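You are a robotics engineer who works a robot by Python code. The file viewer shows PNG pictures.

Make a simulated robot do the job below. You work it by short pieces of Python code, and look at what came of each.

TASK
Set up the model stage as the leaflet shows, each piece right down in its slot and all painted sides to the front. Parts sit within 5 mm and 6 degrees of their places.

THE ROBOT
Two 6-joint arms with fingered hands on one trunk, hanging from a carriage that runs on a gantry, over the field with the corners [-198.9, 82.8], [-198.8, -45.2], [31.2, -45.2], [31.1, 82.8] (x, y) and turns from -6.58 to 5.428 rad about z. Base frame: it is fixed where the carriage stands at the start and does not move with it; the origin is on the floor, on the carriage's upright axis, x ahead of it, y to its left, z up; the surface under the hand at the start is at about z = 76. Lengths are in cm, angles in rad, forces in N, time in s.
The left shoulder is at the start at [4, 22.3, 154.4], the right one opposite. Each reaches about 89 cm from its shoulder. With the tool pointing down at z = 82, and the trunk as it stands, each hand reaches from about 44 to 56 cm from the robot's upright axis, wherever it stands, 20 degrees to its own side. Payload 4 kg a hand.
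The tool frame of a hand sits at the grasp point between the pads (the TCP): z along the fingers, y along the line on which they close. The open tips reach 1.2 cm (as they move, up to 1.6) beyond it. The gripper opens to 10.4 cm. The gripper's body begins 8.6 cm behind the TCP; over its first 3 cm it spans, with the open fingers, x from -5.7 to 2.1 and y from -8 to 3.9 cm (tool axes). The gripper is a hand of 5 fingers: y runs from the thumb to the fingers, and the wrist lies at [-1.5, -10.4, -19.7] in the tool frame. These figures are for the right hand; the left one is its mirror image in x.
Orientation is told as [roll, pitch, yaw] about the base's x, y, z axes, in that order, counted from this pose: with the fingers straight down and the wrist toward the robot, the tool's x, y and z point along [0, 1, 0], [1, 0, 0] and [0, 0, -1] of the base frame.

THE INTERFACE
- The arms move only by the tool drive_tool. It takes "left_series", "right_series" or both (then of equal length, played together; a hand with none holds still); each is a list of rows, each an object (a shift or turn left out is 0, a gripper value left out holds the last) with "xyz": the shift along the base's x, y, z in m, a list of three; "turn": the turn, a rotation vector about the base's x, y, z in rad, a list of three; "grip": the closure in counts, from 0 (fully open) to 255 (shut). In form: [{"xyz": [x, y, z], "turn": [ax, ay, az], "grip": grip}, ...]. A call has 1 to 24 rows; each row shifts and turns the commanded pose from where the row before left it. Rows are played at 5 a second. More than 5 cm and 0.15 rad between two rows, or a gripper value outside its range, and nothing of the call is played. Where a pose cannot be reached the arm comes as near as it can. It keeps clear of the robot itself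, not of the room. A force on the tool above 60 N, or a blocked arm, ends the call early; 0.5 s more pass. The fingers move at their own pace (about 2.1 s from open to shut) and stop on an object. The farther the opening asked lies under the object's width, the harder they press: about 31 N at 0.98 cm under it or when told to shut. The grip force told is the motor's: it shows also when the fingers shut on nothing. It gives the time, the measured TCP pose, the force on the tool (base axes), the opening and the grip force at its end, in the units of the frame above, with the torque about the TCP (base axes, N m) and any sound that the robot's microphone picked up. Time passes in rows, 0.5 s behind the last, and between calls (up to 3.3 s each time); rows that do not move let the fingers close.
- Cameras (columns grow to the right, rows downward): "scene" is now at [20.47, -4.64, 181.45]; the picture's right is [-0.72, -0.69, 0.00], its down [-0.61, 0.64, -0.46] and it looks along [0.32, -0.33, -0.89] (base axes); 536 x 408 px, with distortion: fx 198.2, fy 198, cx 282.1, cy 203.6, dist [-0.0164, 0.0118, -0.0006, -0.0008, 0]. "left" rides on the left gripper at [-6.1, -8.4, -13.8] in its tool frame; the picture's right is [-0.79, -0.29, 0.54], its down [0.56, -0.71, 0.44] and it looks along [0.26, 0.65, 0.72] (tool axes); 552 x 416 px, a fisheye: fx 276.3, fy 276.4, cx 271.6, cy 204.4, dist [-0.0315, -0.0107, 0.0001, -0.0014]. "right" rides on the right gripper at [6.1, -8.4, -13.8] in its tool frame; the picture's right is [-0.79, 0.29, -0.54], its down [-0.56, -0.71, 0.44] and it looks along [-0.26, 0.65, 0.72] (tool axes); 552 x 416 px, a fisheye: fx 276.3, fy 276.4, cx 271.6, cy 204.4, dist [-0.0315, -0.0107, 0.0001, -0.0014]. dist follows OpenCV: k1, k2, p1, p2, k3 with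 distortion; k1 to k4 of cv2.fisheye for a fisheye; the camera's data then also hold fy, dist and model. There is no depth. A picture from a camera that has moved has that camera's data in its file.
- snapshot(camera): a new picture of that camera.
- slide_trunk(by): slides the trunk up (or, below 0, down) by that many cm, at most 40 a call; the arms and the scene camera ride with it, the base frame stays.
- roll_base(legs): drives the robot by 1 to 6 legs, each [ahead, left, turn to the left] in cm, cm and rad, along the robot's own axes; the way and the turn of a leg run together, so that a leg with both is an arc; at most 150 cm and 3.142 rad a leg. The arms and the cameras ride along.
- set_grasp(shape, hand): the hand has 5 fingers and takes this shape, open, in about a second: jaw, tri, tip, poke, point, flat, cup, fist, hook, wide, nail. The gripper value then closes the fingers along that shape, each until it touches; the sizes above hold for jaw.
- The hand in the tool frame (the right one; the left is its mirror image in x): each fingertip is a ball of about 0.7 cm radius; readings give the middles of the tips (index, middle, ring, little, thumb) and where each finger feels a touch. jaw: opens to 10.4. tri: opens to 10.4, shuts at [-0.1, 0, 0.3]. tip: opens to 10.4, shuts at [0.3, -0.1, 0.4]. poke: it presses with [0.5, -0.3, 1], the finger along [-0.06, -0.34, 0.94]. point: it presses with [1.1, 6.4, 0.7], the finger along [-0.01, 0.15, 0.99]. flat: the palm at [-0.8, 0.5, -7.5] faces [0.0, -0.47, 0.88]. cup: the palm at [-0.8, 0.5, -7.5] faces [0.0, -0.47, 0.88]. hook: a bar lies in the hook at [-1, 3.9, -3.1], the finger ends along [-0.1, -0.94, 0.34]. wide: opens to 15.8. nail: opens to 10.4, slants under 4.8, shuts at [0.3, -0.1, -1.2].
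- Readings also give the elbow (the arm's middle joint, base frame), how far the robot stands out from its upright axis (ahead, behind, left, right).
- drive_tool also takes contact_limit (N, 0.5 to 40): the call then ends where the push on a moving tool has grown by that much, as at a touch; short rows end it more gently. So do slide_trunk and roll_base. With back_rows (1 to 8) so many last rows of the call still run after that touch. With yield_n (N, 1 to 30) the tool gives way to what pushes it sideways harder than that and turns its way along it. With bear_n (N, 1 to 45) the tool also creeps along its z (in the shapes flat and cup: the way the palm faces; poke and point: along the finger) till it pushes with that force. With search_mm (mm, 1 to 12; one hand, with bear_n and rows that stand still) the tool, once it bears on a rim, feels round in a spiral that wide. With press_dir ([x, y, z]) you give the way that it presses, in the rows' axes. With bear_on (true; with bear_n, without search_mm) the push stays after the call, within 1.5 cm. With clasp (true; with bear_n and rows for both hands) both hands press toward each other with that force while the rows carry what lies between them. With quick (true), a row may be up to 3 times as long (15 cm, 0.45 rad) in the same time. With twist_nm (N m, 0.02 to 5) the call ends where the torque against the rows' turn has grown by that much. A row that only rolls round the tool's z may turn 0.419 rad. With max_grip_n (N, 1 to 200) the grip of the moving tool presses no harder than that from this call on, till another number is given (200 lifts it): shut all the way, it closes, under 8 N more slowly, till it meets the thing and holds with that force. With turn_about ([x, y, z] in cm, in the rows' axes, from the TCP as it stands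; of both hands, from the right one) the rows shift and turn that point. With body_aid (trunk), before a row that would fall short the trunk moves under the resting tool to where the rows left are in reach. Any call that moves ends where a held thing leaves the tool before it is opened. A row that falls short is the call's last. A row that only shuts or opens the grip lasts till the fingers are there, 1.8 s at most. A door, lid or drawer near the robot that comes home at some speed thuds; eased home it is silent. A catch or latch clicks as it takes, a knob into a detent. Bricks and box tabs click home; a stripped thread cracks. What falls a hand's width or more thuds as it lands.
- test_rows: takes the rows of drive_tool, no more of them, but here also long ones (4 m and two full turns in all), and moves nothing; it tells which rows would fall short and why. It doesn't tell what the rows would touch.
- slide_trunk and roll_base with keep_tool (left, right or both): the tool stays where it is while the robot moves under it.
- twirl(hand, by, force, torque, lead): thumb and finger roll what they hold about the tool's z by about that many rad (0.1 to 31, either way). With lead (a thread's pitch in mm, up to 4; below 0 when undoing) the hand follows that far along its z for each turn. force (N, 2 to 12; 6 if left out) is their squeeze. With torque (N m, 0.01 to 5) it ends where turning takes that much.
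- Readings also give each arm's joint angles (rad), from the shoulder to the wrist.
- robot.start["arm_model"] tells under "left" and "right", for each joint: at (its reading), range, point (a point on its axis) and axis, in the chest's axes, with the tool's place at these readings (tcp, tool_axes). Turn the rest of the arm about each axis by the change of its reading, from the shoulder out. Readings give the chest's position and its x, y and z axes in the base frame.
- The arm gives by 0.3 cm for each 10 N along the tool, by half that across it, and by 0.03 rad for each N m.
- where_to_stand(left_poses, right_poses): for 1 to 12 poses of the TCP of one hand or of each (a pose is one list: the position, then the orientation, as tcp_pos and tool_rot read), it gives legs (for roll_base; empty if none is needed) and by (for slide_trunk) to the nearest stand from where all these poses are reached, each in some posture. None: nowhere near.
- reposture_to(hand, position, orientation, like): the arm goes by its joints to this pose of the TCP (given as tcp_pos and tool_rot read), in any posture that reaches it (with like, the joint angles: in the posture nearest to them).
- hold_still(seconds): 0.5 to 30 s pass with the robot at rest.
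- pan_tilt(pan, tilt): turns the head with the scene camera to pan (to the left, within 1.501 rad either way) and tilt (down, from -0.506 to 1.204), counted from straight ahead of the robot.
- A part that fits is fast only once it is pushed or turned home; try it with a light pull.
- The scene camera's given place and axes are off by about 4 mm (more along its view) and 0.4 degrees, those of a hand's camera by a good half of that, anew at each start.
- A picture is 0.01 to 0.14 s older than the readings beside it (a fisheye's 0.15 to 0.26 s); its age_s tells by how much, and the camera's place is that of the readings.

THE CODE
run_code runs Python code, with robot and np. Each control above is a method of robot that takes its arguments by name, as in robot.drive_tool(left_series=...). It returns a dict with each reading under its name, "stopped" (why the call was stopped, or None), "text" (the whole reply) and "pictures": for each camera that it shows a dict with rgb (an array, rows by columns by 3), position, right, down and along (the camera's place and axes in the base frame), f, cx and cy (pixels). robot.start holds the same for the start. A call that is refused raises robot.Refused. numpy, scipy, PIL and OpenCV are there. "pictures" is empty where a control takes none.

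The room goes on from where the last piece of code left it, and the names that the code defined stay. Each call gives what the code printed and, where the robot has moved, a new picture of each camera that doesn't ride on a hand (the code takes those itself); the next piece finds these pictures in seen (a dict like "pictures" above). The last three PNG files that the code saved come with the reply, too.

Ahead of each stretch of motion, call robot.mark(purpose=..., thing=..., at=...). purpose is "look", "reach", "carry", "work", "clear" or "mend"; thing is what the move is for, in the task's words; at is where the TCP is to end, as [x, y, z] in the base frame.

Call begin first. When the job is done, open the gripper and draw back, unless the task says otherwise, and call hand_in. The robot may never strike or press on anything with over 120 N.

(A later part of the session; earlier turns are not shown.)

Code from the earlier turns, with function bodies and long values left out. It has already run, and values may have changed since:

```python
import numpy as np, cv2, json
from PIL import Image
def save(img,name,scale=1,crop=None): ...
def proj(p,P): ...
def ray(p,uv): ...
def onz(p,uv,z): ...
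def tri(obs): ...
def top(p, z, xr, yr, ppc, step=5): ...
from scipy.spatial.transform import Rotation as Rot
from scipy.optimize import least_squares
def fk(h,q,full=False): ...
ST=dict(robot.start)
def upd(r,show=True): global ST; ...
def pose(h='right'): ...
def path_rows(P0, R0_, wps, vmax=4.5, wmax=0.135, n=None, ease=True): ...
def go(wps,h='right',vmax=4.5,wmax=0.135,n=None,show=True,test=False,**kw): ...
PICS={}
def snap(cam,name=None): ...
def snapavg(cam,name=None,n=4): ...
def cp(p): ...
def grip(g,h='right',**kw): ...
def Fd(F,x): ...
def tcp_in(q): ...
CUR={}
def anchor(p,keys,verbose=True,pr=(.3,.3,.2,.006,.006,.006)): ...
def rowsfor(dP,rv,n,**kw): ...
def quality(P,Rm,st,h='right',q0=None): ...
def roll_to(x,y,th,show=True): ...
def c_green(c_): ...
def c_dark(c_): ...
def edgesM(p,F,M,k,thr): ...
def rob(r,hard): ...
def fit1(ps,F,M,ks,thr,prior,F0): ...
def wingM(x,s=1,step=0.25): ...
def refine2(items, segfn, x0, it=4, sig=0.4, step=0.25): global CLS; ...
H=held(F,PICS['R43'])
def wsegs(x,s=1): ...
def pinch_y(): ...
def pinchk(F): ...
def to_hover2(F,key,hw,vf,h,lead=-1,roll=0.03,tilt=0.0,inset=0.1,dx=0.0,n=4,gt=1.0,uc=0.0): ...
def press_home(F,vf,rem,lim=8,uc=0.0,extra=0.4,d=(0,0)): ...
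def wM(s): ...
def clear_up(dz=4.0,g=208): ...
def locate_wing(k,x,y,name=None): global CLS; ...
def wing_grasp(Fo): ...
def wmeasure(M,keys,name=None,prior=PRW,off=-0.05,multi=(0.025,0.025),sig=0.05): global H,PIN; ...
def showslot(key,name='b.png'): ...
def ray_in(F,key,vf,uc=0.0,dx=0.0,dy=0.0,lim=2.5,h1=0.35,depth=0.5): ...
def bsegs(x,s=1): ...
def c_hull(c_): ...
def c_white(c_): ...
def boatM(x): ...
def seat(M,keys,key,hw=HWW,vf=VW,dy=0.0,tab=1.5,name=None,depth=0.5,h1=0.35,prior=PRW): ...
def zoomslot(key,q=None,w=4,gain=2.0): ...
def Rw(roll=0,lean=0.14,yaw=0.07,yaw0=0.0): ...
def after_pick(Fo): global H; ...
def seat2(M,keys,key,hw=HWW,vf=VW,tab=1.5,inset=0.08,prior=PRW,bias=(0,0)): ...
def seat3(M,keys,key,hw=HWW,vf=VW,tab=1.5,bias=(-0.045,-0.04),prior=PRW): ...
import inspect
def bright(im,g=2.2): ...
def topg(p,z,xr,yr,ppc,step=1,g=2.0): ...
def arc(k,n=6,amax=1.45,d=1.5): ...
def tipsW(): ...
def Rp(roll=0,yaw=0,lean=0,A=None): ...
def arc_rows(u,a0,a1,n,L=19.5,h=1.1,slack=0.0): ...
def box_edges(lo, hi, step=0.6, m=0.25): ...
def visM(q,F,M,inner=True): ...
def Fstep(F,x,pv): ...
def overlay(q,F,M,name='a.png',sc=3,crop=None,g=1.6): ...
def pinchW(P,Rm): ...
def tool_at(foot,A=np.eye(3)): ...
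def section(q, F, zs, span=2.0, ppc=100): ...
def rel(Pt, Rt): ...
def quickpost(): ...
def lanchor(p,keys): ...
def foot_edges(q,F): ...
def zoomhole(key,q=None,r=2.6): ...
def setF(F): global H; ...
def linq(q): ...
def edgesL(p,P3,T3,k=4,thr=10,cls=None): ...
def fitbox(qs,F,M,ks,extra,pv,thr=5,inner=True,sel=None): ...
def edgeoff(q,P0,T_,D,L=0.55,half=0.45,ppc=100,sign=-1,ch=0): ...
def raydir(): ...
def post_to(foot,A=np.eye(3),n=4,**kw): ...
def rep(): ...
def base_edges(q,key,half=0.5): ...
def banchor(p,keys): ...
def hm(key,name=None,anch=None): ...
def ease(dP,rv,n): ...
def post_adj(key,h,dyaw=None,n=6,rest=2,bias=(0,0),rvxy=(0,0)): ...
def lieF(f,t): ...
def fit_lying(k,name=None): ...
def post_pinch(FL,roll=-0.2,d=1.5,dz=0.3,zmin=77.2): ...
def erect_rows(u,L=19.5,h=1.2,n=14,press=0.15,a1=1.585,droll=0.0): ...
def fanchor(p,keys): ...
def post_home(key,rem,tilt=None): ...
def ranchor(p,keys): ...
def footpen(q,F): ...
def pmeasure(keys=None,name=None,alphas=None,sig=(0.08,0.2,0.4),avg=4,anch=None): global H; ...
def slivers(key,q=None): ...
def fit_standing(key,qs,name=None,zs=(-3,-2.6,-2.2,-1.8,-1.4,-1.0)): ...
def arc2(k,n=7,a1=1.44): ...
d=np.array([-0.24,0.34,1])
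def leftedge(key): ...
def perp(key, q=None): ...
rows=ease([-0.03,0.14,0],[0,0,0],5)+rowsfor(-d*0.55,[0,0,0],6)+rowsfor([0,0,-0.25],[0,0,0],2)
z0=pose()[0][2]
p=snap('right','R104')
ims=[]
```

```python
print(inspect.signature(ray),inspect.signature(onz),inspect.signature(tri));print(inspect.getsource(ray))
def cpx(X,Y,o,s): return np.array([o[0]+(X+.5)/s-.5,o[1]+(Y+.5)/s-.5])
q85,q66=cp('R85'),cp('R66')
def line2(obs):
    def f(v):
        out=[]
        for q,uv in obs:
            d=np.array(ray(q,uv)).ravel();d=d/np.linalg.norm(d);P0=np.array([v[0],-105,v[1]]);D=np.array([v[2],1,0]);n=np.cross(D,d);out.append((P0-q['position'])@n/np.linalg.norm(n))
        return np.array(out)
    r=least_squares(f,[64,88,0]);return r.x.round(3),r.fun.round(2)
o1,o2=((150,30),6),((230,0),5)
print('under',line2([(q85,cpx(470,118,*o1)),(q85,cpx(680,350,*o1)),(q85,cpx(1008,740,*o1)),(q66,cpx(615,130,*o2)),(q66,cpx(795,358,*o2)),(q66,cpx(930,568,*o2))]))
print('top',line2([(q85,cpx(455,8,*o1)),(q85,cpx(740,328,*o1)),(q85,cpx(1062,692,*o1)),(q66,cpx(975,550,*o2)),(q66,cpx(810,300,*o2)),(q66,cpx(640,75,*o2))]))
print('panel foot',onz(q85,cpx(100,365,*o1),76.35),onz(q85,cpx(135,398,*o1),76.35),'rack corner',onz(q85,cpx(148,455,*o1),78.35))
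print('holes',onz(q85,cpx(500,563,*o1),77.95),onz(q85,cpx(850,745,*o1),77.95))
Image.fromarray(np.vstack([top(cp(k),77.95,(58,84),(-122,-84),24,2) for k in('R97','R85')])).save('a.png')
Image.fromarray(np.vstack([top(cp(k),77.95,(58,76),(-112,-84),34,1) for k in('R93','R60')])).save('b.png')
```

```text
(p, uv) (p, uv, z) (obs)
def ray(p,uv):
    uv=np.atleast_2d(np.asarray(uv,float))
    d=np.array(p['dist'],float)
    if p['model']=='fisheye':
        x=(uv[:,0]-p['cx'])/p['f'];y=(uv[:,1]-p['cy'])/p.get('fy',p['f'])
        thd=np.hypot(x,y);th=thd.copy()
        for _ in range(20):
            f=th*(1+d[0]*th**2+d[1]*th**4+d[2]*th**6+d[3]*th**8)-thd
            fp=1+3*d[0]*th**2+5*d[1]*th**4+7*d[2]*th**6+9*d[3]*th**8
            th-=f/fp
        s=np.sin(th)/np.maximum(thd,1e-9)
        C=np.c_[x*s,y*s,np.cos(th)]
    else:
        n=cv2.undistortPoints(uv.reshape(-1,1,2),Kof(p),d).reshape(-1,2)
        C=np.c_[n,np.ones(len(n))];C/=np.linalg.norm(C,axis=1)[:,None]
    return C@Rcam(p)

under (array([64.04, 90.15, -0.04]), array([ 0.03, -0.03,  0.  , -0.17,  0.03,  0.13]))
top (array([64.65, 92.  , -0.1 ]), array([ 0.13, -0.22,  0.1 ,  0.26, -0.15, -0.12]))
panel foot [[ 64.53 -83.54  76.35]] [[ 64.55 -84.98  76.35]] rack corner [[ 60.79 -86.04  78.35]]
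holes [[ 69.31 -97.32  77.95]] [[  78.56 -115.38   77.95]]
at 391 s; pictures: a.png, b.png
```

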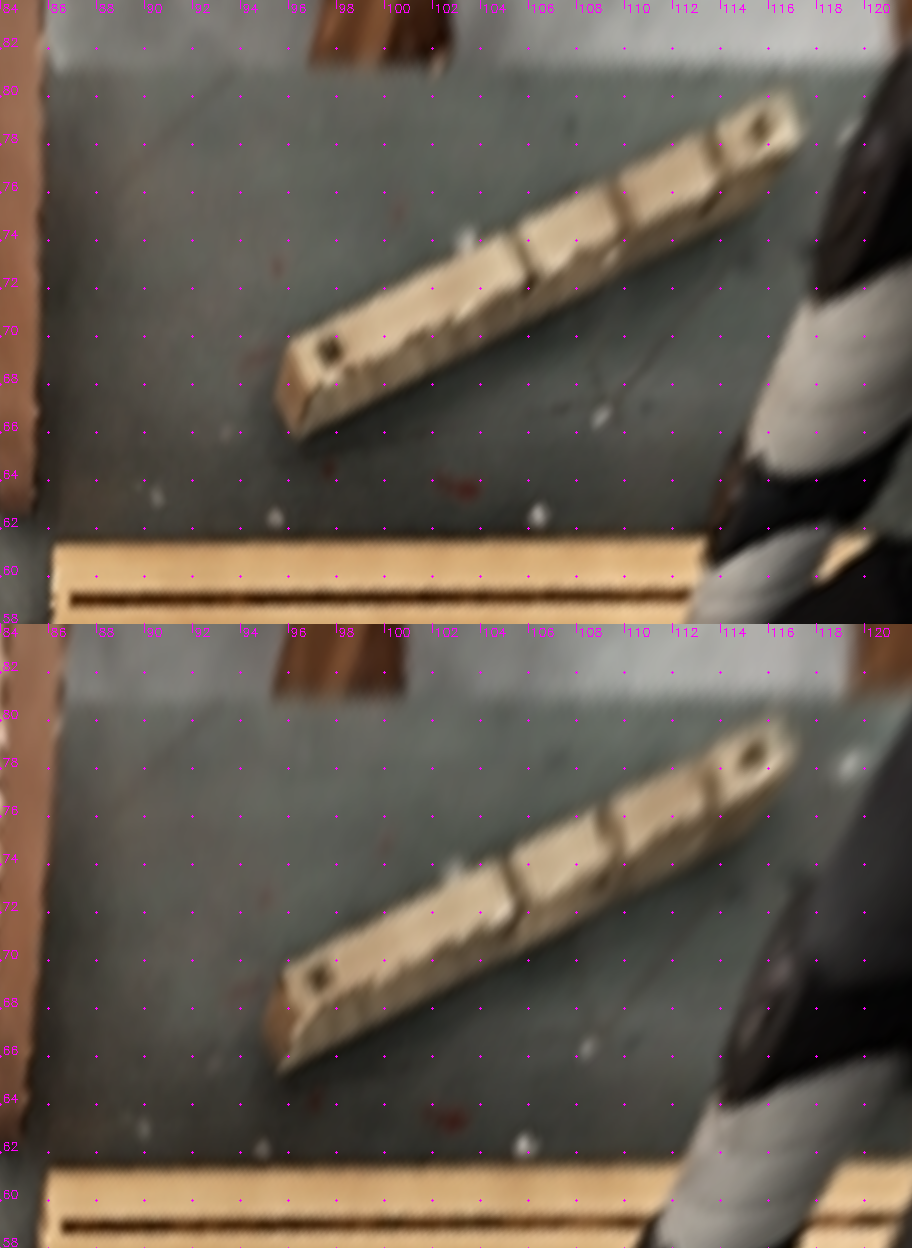

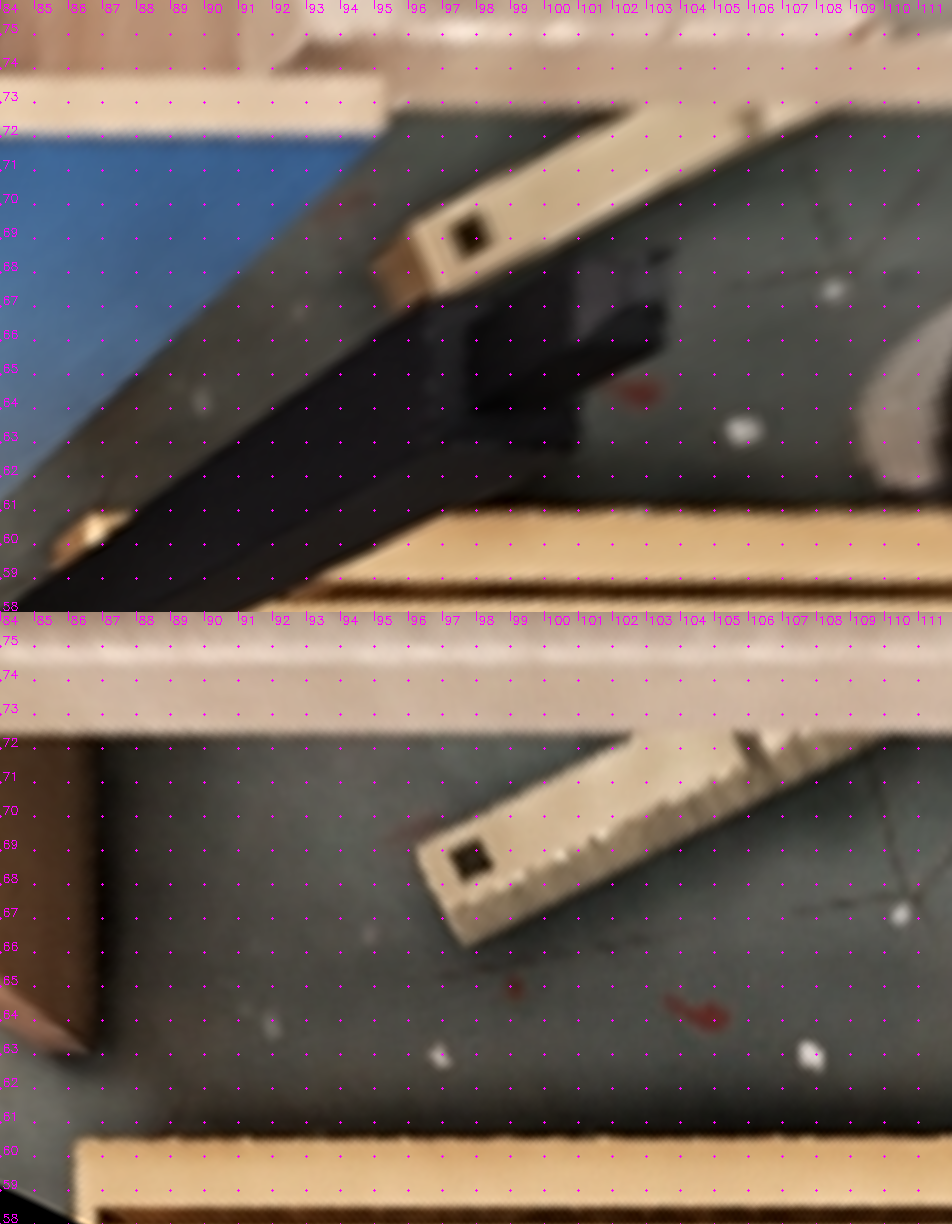

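```python
p=PICS['R93'];q=cp(p);P,Rm=p['tcp']
def toolpt(X,Y,xt):
    d=Rm.T@ray(q,cpx(X,Y,(0,0),2))[0];c=Rm.T@(q['position']-P);return (c+d*(xt-c[0])/d[0]).round(1)
for X,Y in[(505,465),(525,425),(560,380),(585,340),(630,305),(675,280),(690,258),(735,255),(800,275),(880,315),(970,345),(1020,380),(1060,355),(1100,350)]:
    print((X,Y),toolpt(X,Y,1.8),toolpt(X,Y,0.5),toolpt(X,Y,-1.0))
print('thumb')
for X,Y in[(482,575),(505,608),(550,622),(600,632),(640,638),(668,618),(700,598),(745,572),(790,580),(830,655),(900,705),(915,780),(940,820)]:
    print((X,Y),toolpt(X,Y,0.8),toolpt(X,Y,-0.5))
save(PICS['L4']['rgb'],'a.png',2);save(seen['scene']['rgb'][240:408,310:460],'b.png',5)
```

```text
(505, 465) [ 1.8  0.8 -0.3] [0.5 3.6 3.7] [-1.   6.8  8.3]
(525, 425) [ 1.8  2.4 -0.6] [0.5 5.6 3.3] [-1.   9.3  7.9]
(560, 380) [ 1.8  3.5 -2.1] [0.5 7.  1.4] [-1.  11.2  5.5]
(585, 340) [ 1.8  4.9 -2.9] [0.5 8.8 0.4] [-1.  13.4  4.2]
(630, 305) [ 1.8  4.6 -5.2] [ 0.5  8.4 -2.6] [-1.  12.9  0.3]
(675, 280) [ 1.8  3.7 -7.3] [ 0.5  7.3 -5.3] [-1.  11.5 -3.1]
(690, 258) [ 1.8  4.3 -7.8] [ 0.5  8.1 -6. ] [-1.  12.5 -3.9]
(735, 255) [ 1.8  2.4 -9.5] [ 0.5  5.7 -8.2] [-1.   9.5 -6.7]
(800, 275) [  1.8  -0.2 -11.2] [  0.5   2.3 -10.4] [-1.   5.2 -9.4]
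(880, 315) [  1.8  -2.4 -12.4] [  0.5  -0.6 -12. ] [ -1.    1.5 -11.5]
(970, 345) [  1.8  -3.9 -13.4] [  0.5  -2.5 -13.3] [ -1.   -0.9 -13.2]
(1020, 380) [  1.8  -4.7 -13.8] [  0.5  -3.5 -13.8] [ -1.   -2.2 -13.8]
(1060, 355) [  1.8  -4.7 -14.4] [  0.5  -3.6 -14.5] [ -1.   -2.2 -14.7]
(1100, 350) [  1.8  -4.9 -14.8] [  0.5  -3.9 -15.1] [ -1.   -2.6 -15.5]
thumb
(482, 575) [ 0.8 -2.3  0.6] [-0.5 -0.8  4.1]
(505, 608) [ 0.8 -3.9 -1.8] [-0.5 -2.7  1.1]
(550, 622) [ 0.8 -4.6 -4.2] [-0.5 -3.7 -1.9]
(600, 632) [ 0.8 -5.1 -6.1] [-0.5 -4.3 -4.2]
(640, 638) [ 0.8 -5.4 -7.2] [-0.5 -4.6 -5.6]
(668, 618) [ 0.8 -5.2 -7.8] [-0.5 -4.3 -6.3]
(700, 598) [ 0.8 -4.9 -8.4] [-0.5 -4.1 -7.1]
(745, 572) [ 0.8 -4.7 -9.3] [-0.5 -3.8 -8.2]
(790, 580) [  0.8  -5.1 -10.1] [-0.5 -4.3 -9.2]
(830, 655) [  0.8  -6.3 -10.8] [ -0.5  -5.8 -10. ]
(900, 705) [  0.8  -7.1 -11.7] [ -0.5  -6.7 -11.2]
(915, 780) [  0.8  -8.  -12. ] [ -0.5  -7.8 -11.5]
(940, 820) [  0.8  -8.4 -12.3] [ -0.5  -8.4 -12. ]
at 391 s; pictures: a.png, b.png
```

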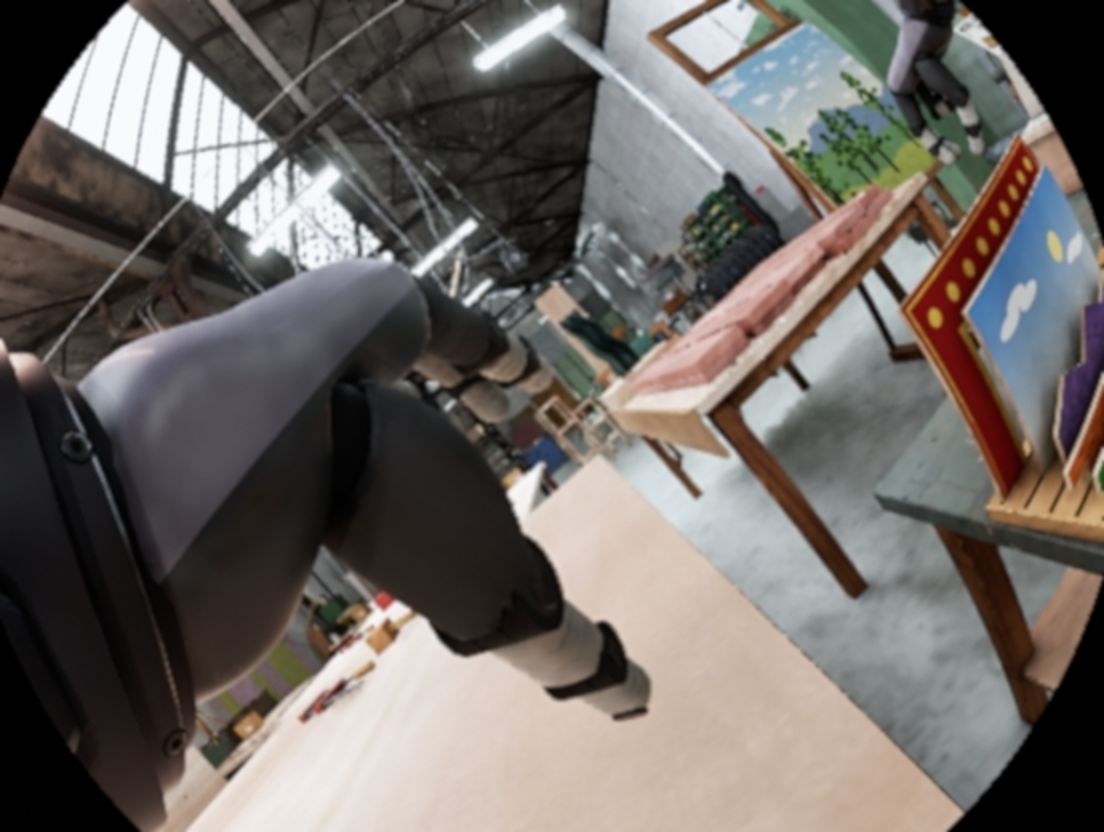

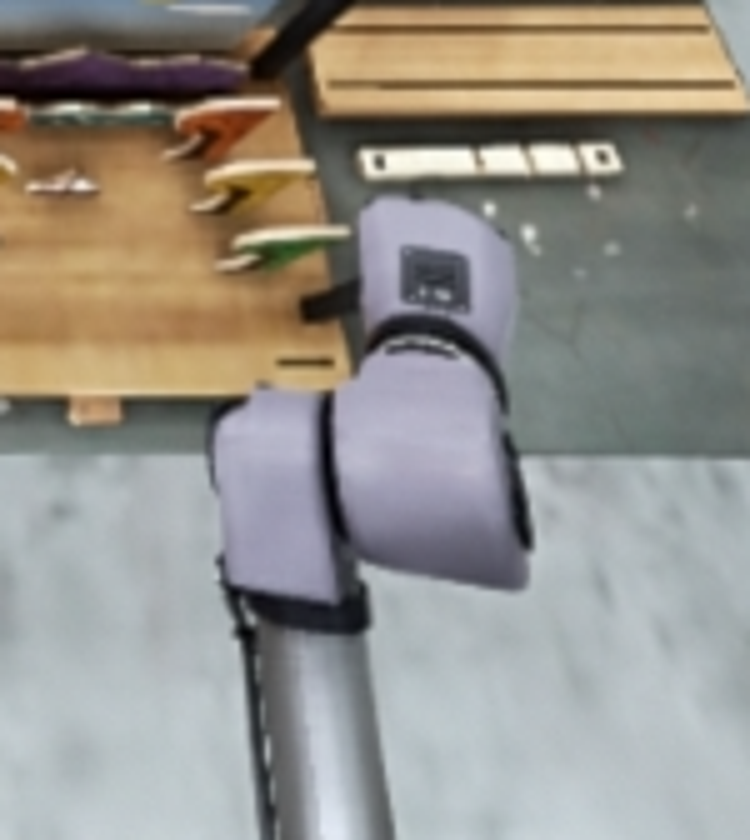

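```python
def top_edges(segs,z=0,step=0.4,m=0.15):
    out=[]
    for a,b_ in segs:
        a=np.array(a,float);b_=np.array(b_,float);L=np.linalg.norm(b_-a);t=(b_-a)/L
        for s_ in np.linspace(m,L-m,max(3,int(L/step))): out.append(np.r_[a+t*s_,z,t,0,0,0,1,0,0,-1])
    return np.array(out)
def beamM(L=11.4,W=1.1,Hh=1.6,hh=0.55,nw=0.35,N=(-7.95,-3.45,1.05)):
    M=box_edges([-L,-W,-Hh],[L,W,0],0.5)
    k=np.ones(len(M),bool)
    for n_ in N: k&=~((abs(M[:,0]-n_)<nw+0.2)&(M[:,2]>-0.01)&(M[:,3]>0.5))
    sg=[((n_+s_*nw,-W+0.1),(n_+s_*nw,W-0.1)) for n_ in N for s_ in(-1,1)]
    for c in(-10,10): sg+=[((c+s_*hh,-hh),(c+s_*hh,hh)) for s_ in(-1,1)]+[((c-hh,s_*hh),(c+hh,s_*hh)) for s_ in(-1,1)]
    return np.vstack([M[k],top_edges(sg,m=0.25)])
MBM=beamM()
def beamF(back,front,z=77.95):
    b_,f=np.r_[back,z],np.r_[front,z];X=(b_-f)/np.linalg.norm(b_-f);Z=np.array([0,0,1.]);return ((b_+f)/2,np.c_[X,np.cross(Z,X),Z])
B1=beamF((46.0,-90.3),(46.55,-110.2))
def fit_flat(q,F0,M=None,zs=0.15,st=(0,)):
    M=MBM if M is None else M
    extra=lambda G_:np.r_[(G_[0][2]-F0[0][2])/zs,G_[1][2,0]/0.006,G_[1][2,1]/0.01,(G_[0]-F0[0])[:2]/1.0]
    return max((fitbox([q],(F0[0]+[dx,dy,0],F0[1]),M,(5,3,2,2),extra,np.zeros(3),thr=6) for dx in st for dy in st),key=lambda o:o[1])
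for k in('R84','R96','R77','R93'):
    q=cp(k);o=fit_flat(q,B1,st=(-.3,0,.3));F=o[0];E=o[4][0];P3=F[0]+MBM[:,:3]@F[1].T
    def dims(v):
        M=beamM_fix(v);G_=Fstep(F,v[8:14],np.zeros(3));ok=E[2]
        return np.r_[rob(((proj(q,G_[0]+M[ok,:3]@G_[1].T)-E[0][ok])*E[1][ok]).sum(1)/0.3,True),v[:8]/0.3,v[11:13]/0.01]
    def beamM_fix(v):
        M=MBM[:,:3].copy();box=MBM[:,11]!=-1;box|=(abs(MBM[:,8])<0.5)
        box=~((MBM[:,8]==1)&(MBM[:,11]==-1));e=box&(abs(M[:,0])>11.39);M[e,0]+=np.sign(M[e,0])*v[0]
        e=box&(abs(M[:,1])>1.09);M[e,1]+=np.sign(M[e,1])*v[1];M[box&(M[:,2]<-1.59),2]-=v[2]
        h=~box&(abs(M[:,0])>9);e=h&(abs(MBM[:,3])>.5);M[e,1]+=np.sign(M[e,1])*v[3];e=h&(abs(MBM[:,3])<.5);M[e,0]+=np.sign(M[e,0]-np.sign(M[e,0])*10)*v[3]
        for j,n_ in enumerate((-7.95,-3.45,1.05)):
            e=~box&(abs(MBM[:,0]-n_)<0.4);M[e,0]+=np.sign(MBM[e,0]-n_)*v[4]+v[5+j]
        return M
    r=least_squares(dims,np.zeros(14),x_scale=np.r_[np.ones(11),.05,.05,.05])
    print(k,'n',o[3],'score',round(o[1]),F[0],'yaw',round(float(np.arctan2(-F[1][0,0],F[1][1,0])),3),'L,W,H,hole,notch,N',(r.x[:8]+[11.4,1.1,1.6,.55,.35,-7.95,-3.45,1.05]).round(2).tolist())
    if k=='R84': overlay(q,F,MBM,'a.png',sc=5,crop=(60,0,280,180),g=1)
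p=snap('left','L9');save(p['rgb'],'b.png',2)
```

```text
R84 n 188 score 137 [  46.31 -100.05   77.84] yaw 0.026 L,W,H,hole,notch,N [11.3, 1.09, 1.57, 0.54, 0.36, -7.9, -3.39, 1.11]
R96 n 142 score 92 [  46.33 -100.23   77.99] yaw 0.029 L,W,H,hole,notch,N [11.26, 1.07, 1.58, 0.55, 0.35, -7.91, -3.42, 1.04]
R77 n 199 score 147 [  46.49 -100.15   77.99] yaw 0.022 L,W,H,hole,notch,N [11.31, 1.08, 1.59, 0.54, 0.35, -7.91, -3.39, 1.1]
R93 n 116 score 105 [  46.43 -100.29   77.79] yaw 0.024 L,W,H,hole,notch,N [11.4, 1.08, 1.53, 0.54, 0.35, -7.95, -3.45, 1.09]
at 391 s; pictures: a.png, b.png
```

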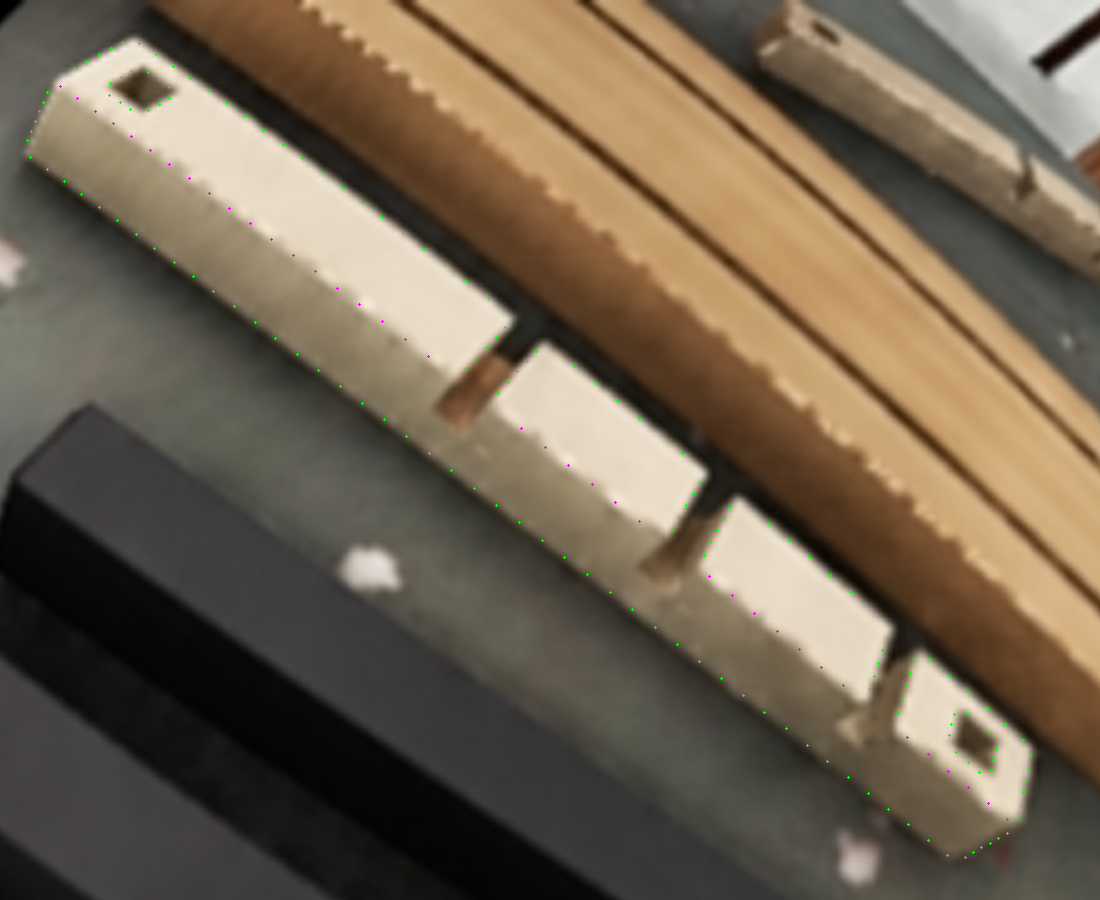

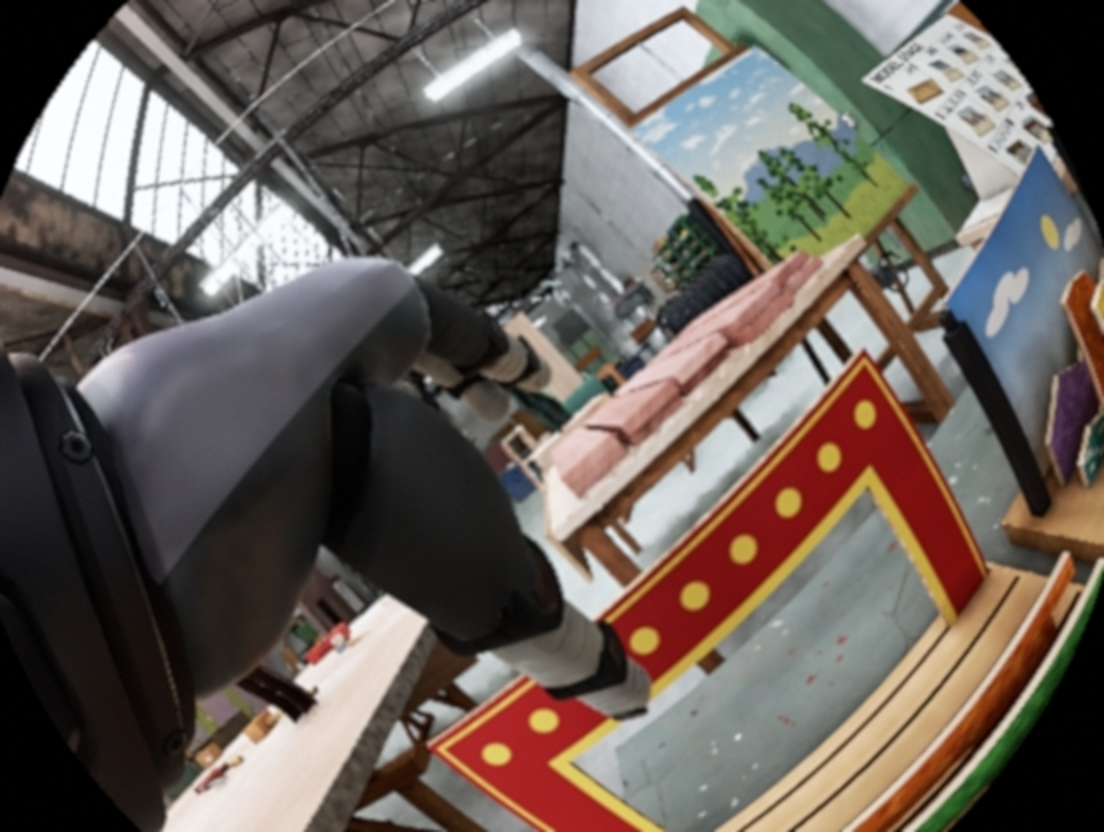

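```python
MBM=beamM(11.3,1.09,1.58,0.545,0.35,(-7.9,-3.4,1.1))
OBST={'BR':([52.9,-81.8,76],[54.8,-79.9,100]),'FR':([32.9,-81.7,76],[34.8,-79.8,100]),'BL':([52.9,-46.2,76],[54.8,-44.3,100]),'FL':([32.9,-46.1,76],[34.8,-44.2,100]),
 'sky':([55.7,-78.5,76],[56.5,-47.5,99.6]),'trees':([37,-78.2,76],[46.7,-47.8,95.4]),'plate':([63.6,-129,90.1],[84,-82.5,92]),'panel':([64,-85,76],[84,-83.5,90.1]),
 'leaf1':([65,-129,92],[84,-82.5,100]),'leaf2':([68,-129,100],[84,-82.5,110]),'leaf3':([72,-129,110],[84,-82.5,122]),'rack':([50,-125.5,76],[61,-86,78.35]),'pros':([54.5,-38.6,76],[56.6,0.6,102.3]),'table':([24,-128,70],[84,2,76.35])}
def boxd(P,bx):
    lo,hi=np.array(bx[0]),np.array(bx[1]);return np.linalg.norm(np.maximum(np.maximum(lo-P,P-hi),0),axis=-1)
def armclear(q,st,h='right'):
    T,A,pts=fk(h,q,True);Rz=Rot.from_euler('z',st[3]).as_matrix();W=lambda v:np.array(st[:3])+Rz@v
    S,E,Wr=W(pts[1]),W(pts[3]),W(pts[5]);Fl=W(T+A@np.array([-1.5,-6.5,-14.5]));out=[]
    for nm,a,b_,r in(('upper',S,E,6.5),('fore',E,Wr,5),('elbow',E,E,7.5),('wrist',Wr,Wr,7.5),('flange',Wr,Fl,4.5)):
        Pp=a+(b_-a)*np.linspace(0,1,12)[:,None]
        out+=[(round(float(boxd(Pp,bx).min()-r),1),nm,k) for k,bx in OBST.items()]
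    return min(out)
def chk(P,Rm,st,q0=None):
    s_,q=quality(P,Rm,st,q0=q0);return round(float(s_),2),armclear(q,st),q
TA=np.array([-0.16-0.02,3.4,0.15]);TA/=np.linalg.norm(TA)
def Rt3(roll=0,yaw=0,lean=0): return Rp(roll,yaw,lean,A=np.array([0,1.,0.045])/np.hypot(1,.045))
q0=None
for nm,P,Rm in(('pick',[46.4,-101.3,77.5],Rt3(-0.15,0.025)),('up',[46,-99,90],Rt3(-0.15,-0.2)),('up',[45,-95,102],Rt3(-0.15,-0.7)),('up',[44,-88,104],Rt3(-0.15,-1.2)),('up',[43,-84,104],Rt3(-0.15,-1.57))):
    o=chk(P,Rm,[1.3,-44.7,141,0],q0);q0=o[2];print(nm,o[0],o[1],o[2].round(2))
for ro in(-0.15,0,0.15):
  for x in(-12,-6,1.3):
    print(ro,x,[(y,chk([42.7,-45.2,100],Rt3(ro,-np.pi/2),[x,y,141,0],q0)[0]) for y in(-10,-5,0,5,10,15)])
```

```text
pick 1.54 (9.5, 'fore', 'FR') [ 0.11  0.54  0.    0.99  0.79 -0.5  -0.53]
up 2.69 (9.0, 'wrist', 'FR') [-0.14  0.65  0.    1.58  0.31 -0.81  0.31]
up 2.66 (14.4, 'flange', 'FR') [-0.05  0.59  0.    1.94 -0.   -1.48  0.8 ]
up 0.81 (12.1, 'fore', 'FR') [ 0.17  0.19  0.    1.88 -0.52 -1.85  0.93]
up -0.43 (13.1, 'fore', 'FR') [ 0.26  0.03  0.    1.76 -0.75 -2.01  1.17]
-0.15 -12 [(-10, 1.0), (-5, 1.16), (0, 1.38), (5, 1.57), (10, 1.34), (15, 0.98)]
-0.15 -6 [(-10, 0.64), (-5, 0.7), (0, 0.84), (5, 1.07), (10, 1.4), (15, 1.84)]
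-0.15 1.3 [(-10, 0.4), (-5, 0.33), (0, 0.36), (5, 0.51), (10, 0.8), (15, 1.21)]
0 -12 [(-10, 1.37), (-5, 1.47), (0, 1.65), (5, 1.91), (10, 1.76), (15, 1.47)]
0 -6 [(-10, 1.07), (-5, 1.08), (0, 1.17), (5, 1.37), (10, 1.67), (15, 2.09)]
0 1.3 [(-10, 0.9), (-5, 0.76), (0, 0.75), (5, 0.89), (10, 1.19), (15, 1.63)]
0.15 -12 [(-10, 1.63), (-5, 1.88), (0, 2.02), (5, 2.25), (10, 2.09), (15, 1.84)]
0.15 -6 [(-10, 1.55), (-5, 1.55), (0, 1.61), (5, 1.78), (10, 2.08), (15, 2.48)]
0.15 1.3 [(-10, 1.43), (-5, 1.29), (0, 1.25), (5, 1.39), (10, 1.73), (15, 2.21)]
at 391 s; pictures: none, as the robot has not moved
```

```python
P,Rm=pose()
robot.mark(purpose='clear',thing='fourth black post',at=(P+[0,0,5.2]).round(1).tolist())
Rg=Rt3(0.0,0.025)
wps=[(P+[0,0.1,5.2],Rm),(np.array([40,-89,101.0]),Rt3(-0.3,-0.05)),(np.array([45,-98,90.0]),Rg),(np.array([46.4,-101.3,83.0]),Rg)]
t=robot.test_rows(right_series=path_rows(P,Rm,wps+[(np.array([46.4,-101.3,77.0]),Rg)],4.5,0.135,None))['text'];print(t)
assert t.startswith('every')
upd(robot.drive_tool(right_series=[{'xyz':[0,0.001,0.002],'grip':192},{},{}]+rowsfor([0,0,5.0],[0,0,0],3)))
PICS['R105']=snapavg('right',None,3)
robot.mark(purpose='reach',thing='first beam',at=[46.4,-101.3,77.5])
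go(wps[1:])
upd(robot.set_grasp(shape='tri',hand='right'))
p=snapavg('right','R106',3);q=cp(p);o=fit_flat(q,B1,st=(-.3,0,.3));print(o[1],o[3],o[0][0],np.arctan2(-o[0][1][0,0],o[0][1][1,0]))
overlay(q,o[0],MBM,'a.png',sc=2,g=1)
fit_standing('hFR',[anchor(PICS['R105'],['pR'])],'b.png');
```

```text
every row is in reach
right fingertips at the last pose, as now bent (base frame): [[47.6, -100.6, 76.6], [45.7, -102.3, 82.1], [45.4, -103.9, 82.8], [45.2, -105.5, 83.5], [44.8, -101.3, 76.6]]
t 392.9 stopped None | R [34.03, -80.8, 101.9] [-0.482, -0.101, -0.186] F [0.0, 0.2, 0.1] T [0.02, 0.02, -0.01] w 2.5 gf 0.1 | base [1.59, -44.96, 0.006]
   extra {"right joints allow a turn about the tool's z of": [0.175, -1.745]}
t 395.0 stopped None | R [46.38, -101.31, 83.0] [0.007, -0.047, 0.027] F [0.1, -0.2, -0.7] T [0.06, 0.02, -0.06] w 2.5 gf 0.0 | base [1.59, -44.96, 0.006]
   extra {"right joints allow a turn about the tool's z of": [2.269, -0.698]}
t 395.9 stopped None | R [46.38, -101.3, 83.0] [0.0, -0.046, 0.026] F [0.4, 0.1, 0.6] T [0.01, 0.02, 0.0] w 9.43 gf 0.0 | base [1.59, -44.96, 0.006]
103.48001522341374 150 [  46.33 -100.42   78.  ] 0.028488374983467332
anchor n 24 med 0.13 shift [0.1  0.06 0.12] mrad [-1.3 -1.7  0.4]
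hFR score 108 n 187 depth 1.49 rv [-0.017, -0.01, 0.031] shoulder [ 33.65 -80.32  99.08]
hFR score 108 n 192 depth 1.47 rv [-0.018, -0.01, 0.033] shoulder [ 33.64 -80.3   99.09]
hFR score 107 n 186 depth 1.46 rv [-0.019, -0.011, 0.033] shoulder [ 33.64 -80.29  99.1 ]
hFR score 106 n 186 depth 1.46 rv [-0.022, -0.012, 0.032] shoulder [ 33.63 -80.27  99.1 ]
at 396 s; pictures: scene, a.png, b.png
```

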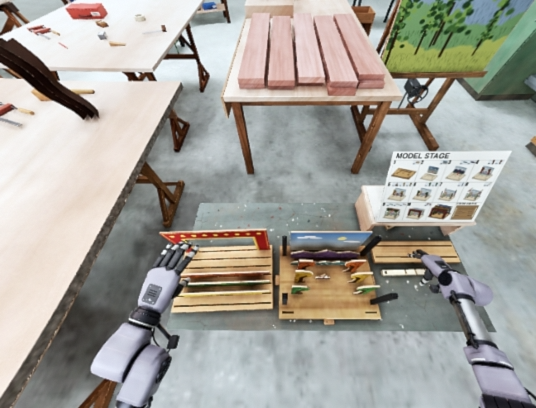

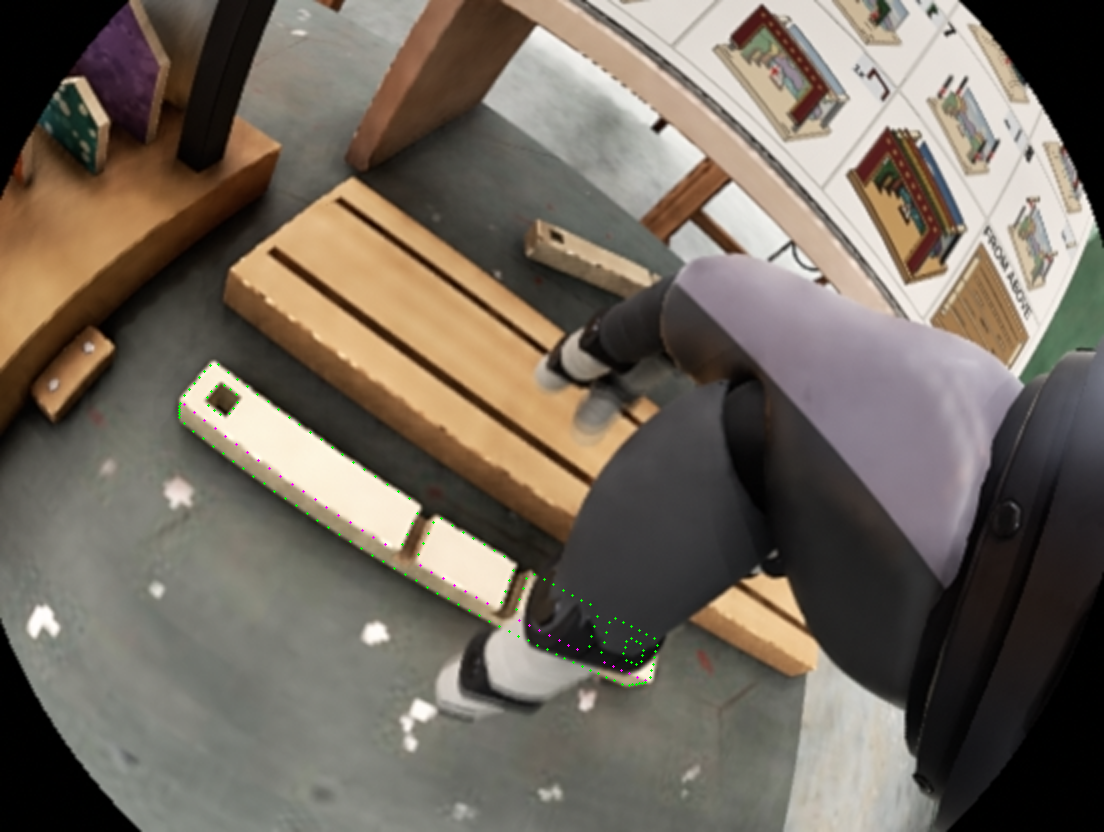

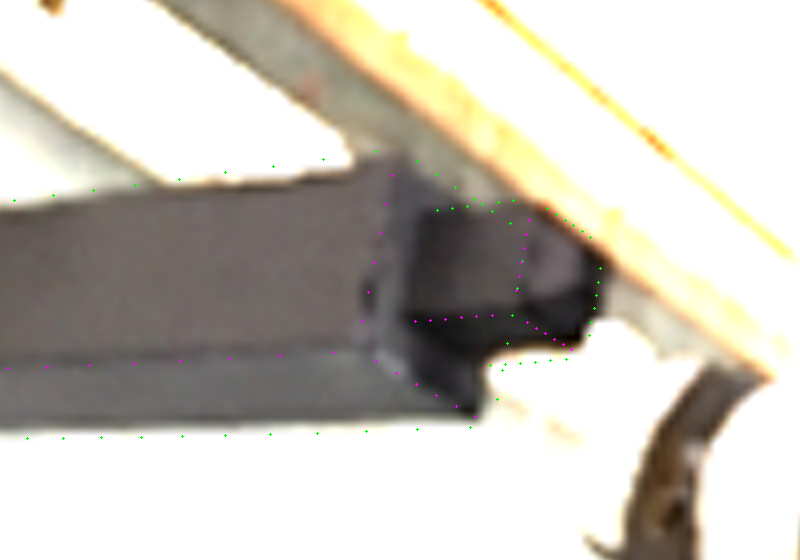

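```python
B1=o[0];Rg=Rt3(0.0,0.028,0.03)
go([(np.array([46.3,-101.45,79.9]),Rg,182)],n=8)
print(ST['right_fingertips'],ST['right_gripper_width'],tipsW()[[0,1,4]])
p=snapavg('right','R107',3);q=cp(p);o=fit_flat(q,B1,st=(-.2,0,.2),zs=0.3);B1=o[0];print(o[1],o[3],B1[0])
print('tips in beam',((tipsW()[[0,1,4]]-B1[0])@B1[1]).round(2))
overlay(q,B1,MBM,'a.png',sc=2,g=1)
```

```text
t 400.3 stopped None | R [46.2, -101.42, 79.82] [0.004, -0.073, 0.028] F [0.6, 0.2, -0.7] T [0.01, 0.02, 0.0] w 3.01 gf 0.0 | base [1.59, -44.96, 0.006]
   extra {"right joints allow a turn about the tool's z of": [2.269, -0.524]}
[[0.68, 2.18, 0.44], [-0.98, 2.18, 0.4], [-2.62, -0.61, -5.5], [-4.21, -1.05, -6.16], [0.04, -2.29, 0.3]] 3.01 [[  48.39 -100.68   79.54]
 [  48.43 -102.34   79.58]
 [  43.94 -101.44   79.35]]
100.00172009937697 155 [  46.31 -100.3    78.12]
tips in beam [[-0.44 -2.08  1.41]
 [-2.1  -2.08  1.44]
 [-1.09  2.39  1.25]]
at 400 s; pictures: scene, a.png
```

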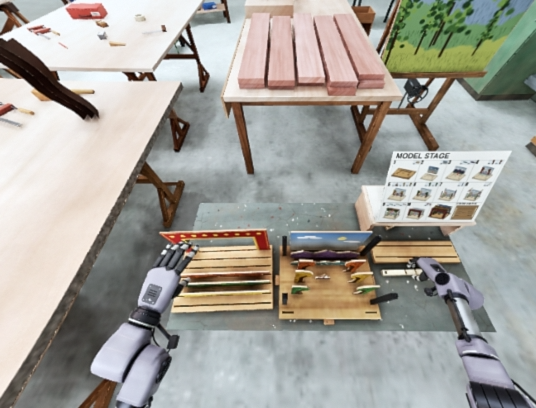

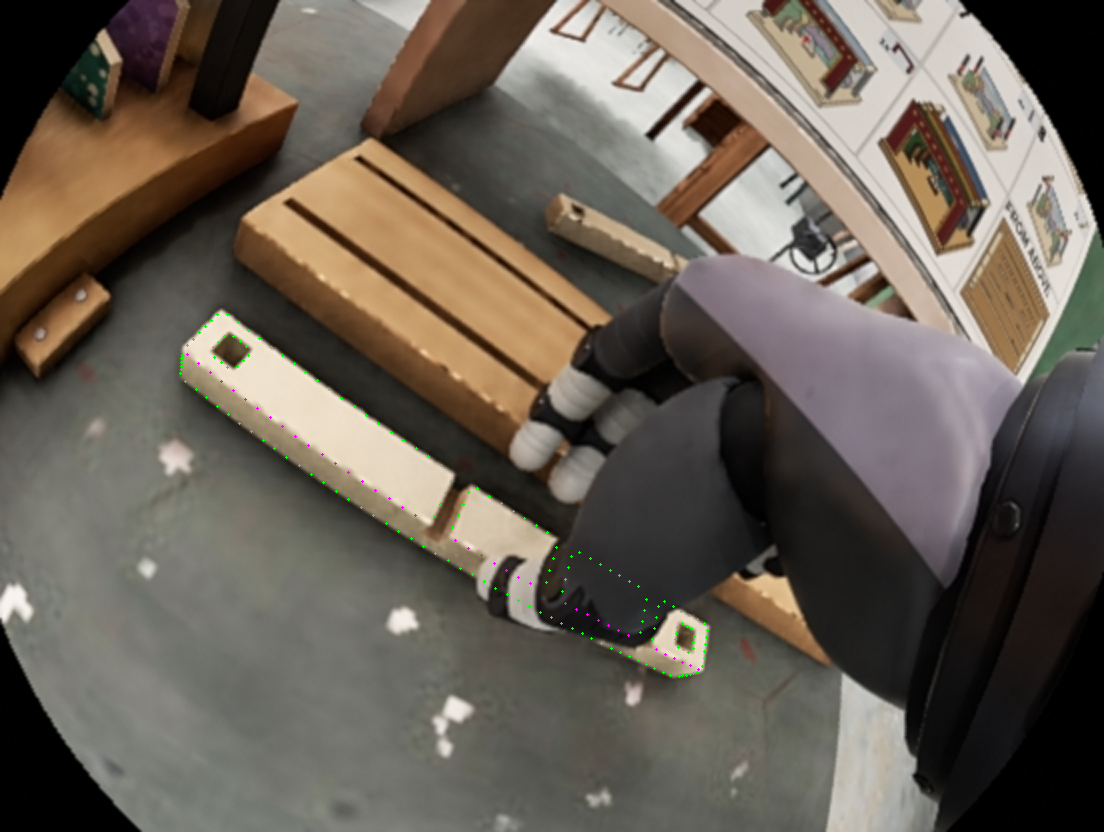

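```python
r=upd(robot.drive_tool(right_series=rowsfor([0,0.08,-2.0],[0,0,0],4),contact_limit=3))
r=grip(255,max_grip_n=10);print(ST['right_touch'],ST['right_fingertips'])
PB=np.array([-1.2,0,-0.65])
def tripinch(P,Rm):
    t=np.array(ST['right_fingertips']);return P+Rm@((t[0]+t[1])/4+t[4]/2)
def bmeasure(anch=None,name=None,avg=4,first=None,sig=(0.3,0.15,0.25)):
    global H
    p=snapavg('right',name,avg);q=anch(p) if anch else cp(p);q['raw']=p;P,Rm=tcp_in(q);m=tripinch(P,Rm)
    F0=first or (P+Rm@H[0],Rm@H[1])
    extra=lambda G_:np.r_[(G_[1].T@(m-G_[0])-PB)/np.array(sig),Rot.from_matrix(G_[1]@F0[1].T).as_rotvec()/0.08]
    st_=[Fstep(F0,np.r_[0,0,0,v],PB) for v in[(0,0,0),(0,0,.03),(0,0,-.03),(.04,0,0),(-.04,0,0),(0,.04,0),(0,-.04,0)]]
    o=max((fitbox([q],G_,MBM,(6,3,2,2),extra,PB,thr=6) for G_ in st_),key=lambda o:o[1]);F=o[0]
    H=(Rm.T@(F[0]-P),Rm.T@F[1]);CUR.update(q=q,F=F,P=P,R=Rm,p=p)
    hb=F[0]+np.array([[10,0,-1.6],[-10,0,-1.6]])@F[1].T
    print('beam n',o[3],'score',round(o[1]),'med',round(float(o[2]),2),'holes(bottom)',hb.round(2).tolist(),'roll',round(float(F[1][2,1]),3),'pinch',(F[1].T@(m-F[0])).round(2))
    return F
F=bmeasure(None,'R108',first=B1);overlay(CUR['q'],F,MBM,'a.png',sc=2,g=1)
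def Rz(a): return Rot.from_euler('z',a).as_matrix()
P,Rm=pose()
wps=[(P+[-0.3,0,3.5],Rm),(np.array([45.5,-100,90]),Rz(-0.15)@Rm),(np.array([47,-95,101.5]),Rz(-0.7)@Rm),(np.array([51,-88,104]),Rz(-1.3)@Rm),(np.array([52,-85,104]),Rz(-1.598)@Rm)]
go(wps,test=True)
```

```text
t 401.6 stopped None | R [46.29, -101.31, 77.99] [0.004, -0.073, 0.028] F [-0.7, -0.2, 0.3] T [-0.01, 0.01, -0.01] w 3.0 gf 0.0 | base [1.59, -44.96, 0.006]
   extra {"right joints allow a turn about the tool's z of": [0.175, -0.349]}
t 403.7 stopped None | R [46.16, -101.32, 77.91] [0.004, -0.073, 0.028] F [-0.1, -1.2, -0.1] T [0.02, 0.02, -0.04] w 1.91 gf 10.0 | base [1.59, -44.96, 0.006]
   extra {'left_mean force': [-0.08, 0.1, -0.02], 'right_mean force': [0.03, 0.06, 0.2], 'right_touch': [[0.68, 1.05, 0.33], [-1.01, 1.09, 0.26], None, None, [-0.01, -1.12, 0.33]], "right joints allow a turn about the tool's z of": [0.175, -0.349]}
[[0.68, 1.05, 0.33], [-1.01, 1.09, 0.26], None, None, [-0.01, -1.12, 0.33]] [[0.81, 1.58, 0.4], [-1.03, 1.43, 0.48], [-2.73, -0.51, -6.46], [-4.24, -0.83, -6.88], [-0.04, -1.72, 0.3]]
beam n 150 score 101 med 0.16 holes(bottom) [[45.96, -90.37, 76.47], [46.25, -110.36, 76.57]] roll -0.02 pinch [-1.04  0.02 -0.59]
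15 every row is in reach
right fingertips at the last pose, as now bent (base frame): [[52.8, -86.7, 103.7], [51.1, -86.6, 103.7], [49.4, -84.1, 110.4], [47.9, -83.7, 110.8], [52.1, -83.4, 103.6]]
at 404 s; pictures: scene, a.png
```

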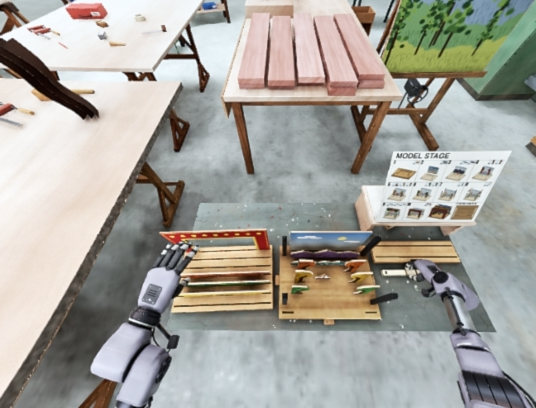

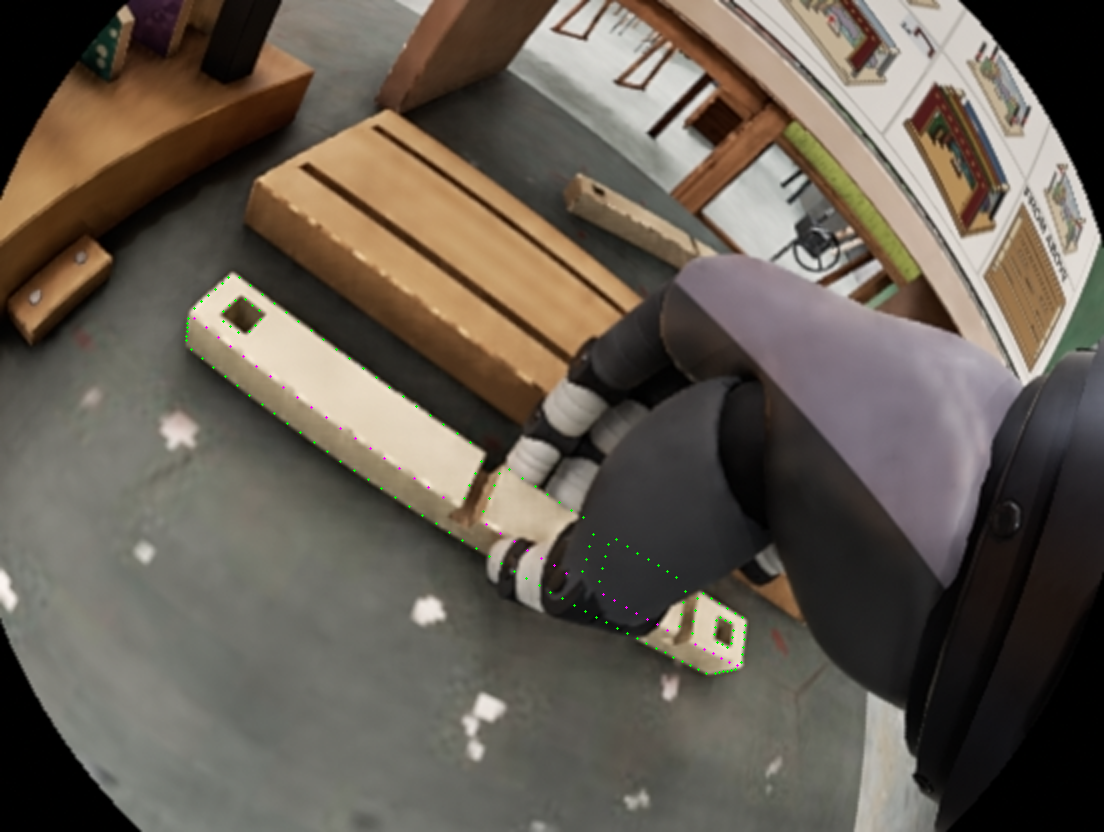

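```python
robot.mark(purpose='carry',thing='first beam onto the left posts',at=[42.8,-45.2,102.5])
r=go(wps,vmax=4.2)
assert not r['stopped']
roll_to(-8.0,-5.0,0)
def slotanchor(keys): return lambda p:anchor(p,keys)
F=bmeasure(None,'R109');overlay(CUR['q'],F,MBM,'a.png',sc=2,g=1)
```

```text
t 407.1 stopped None | R [52.3, -85.13, 104.17] [0.004, -0.082, -1.564] F [0.5, 0.2, 0.8] T [0.0, 0.03, 0.05] w 1.89 gf 10.3 | base [1.59, -44.96, 0.006]
   extra {'right_touch': [[0.81, 1.08, 0.3], [-1.1, 1.06, 0.42], None, None, [0.01, -1.12, 0.29]], "right joints allow a turn about the tool's z of": [0.349, -3.142]}
t 409.9 stopped None | R [42.72, -45.65, 104.09] [0.007, -0.081, -1.579] F [0.4, 0.2, -1.2] T [0.01, 0.0, 0.02] w 1.89 gf 9.8 | base [-8.23, -5.1, -0.006]
   extra {'right_touch': [[0.7, 1.14, 0.33], [-0.97, 1.04, 0.4], None, None, [0.05, -1.08, 0.31]]}
beam n 149 score 91 med 0.2 holes(bottom) [[53.68, -45.69, 102.79], [33.69, -45.26, 102.58]] roll -0.013 pinch [-1.03 -0.14 -0.56]
at 410 s; pictures: scene, a.png
```

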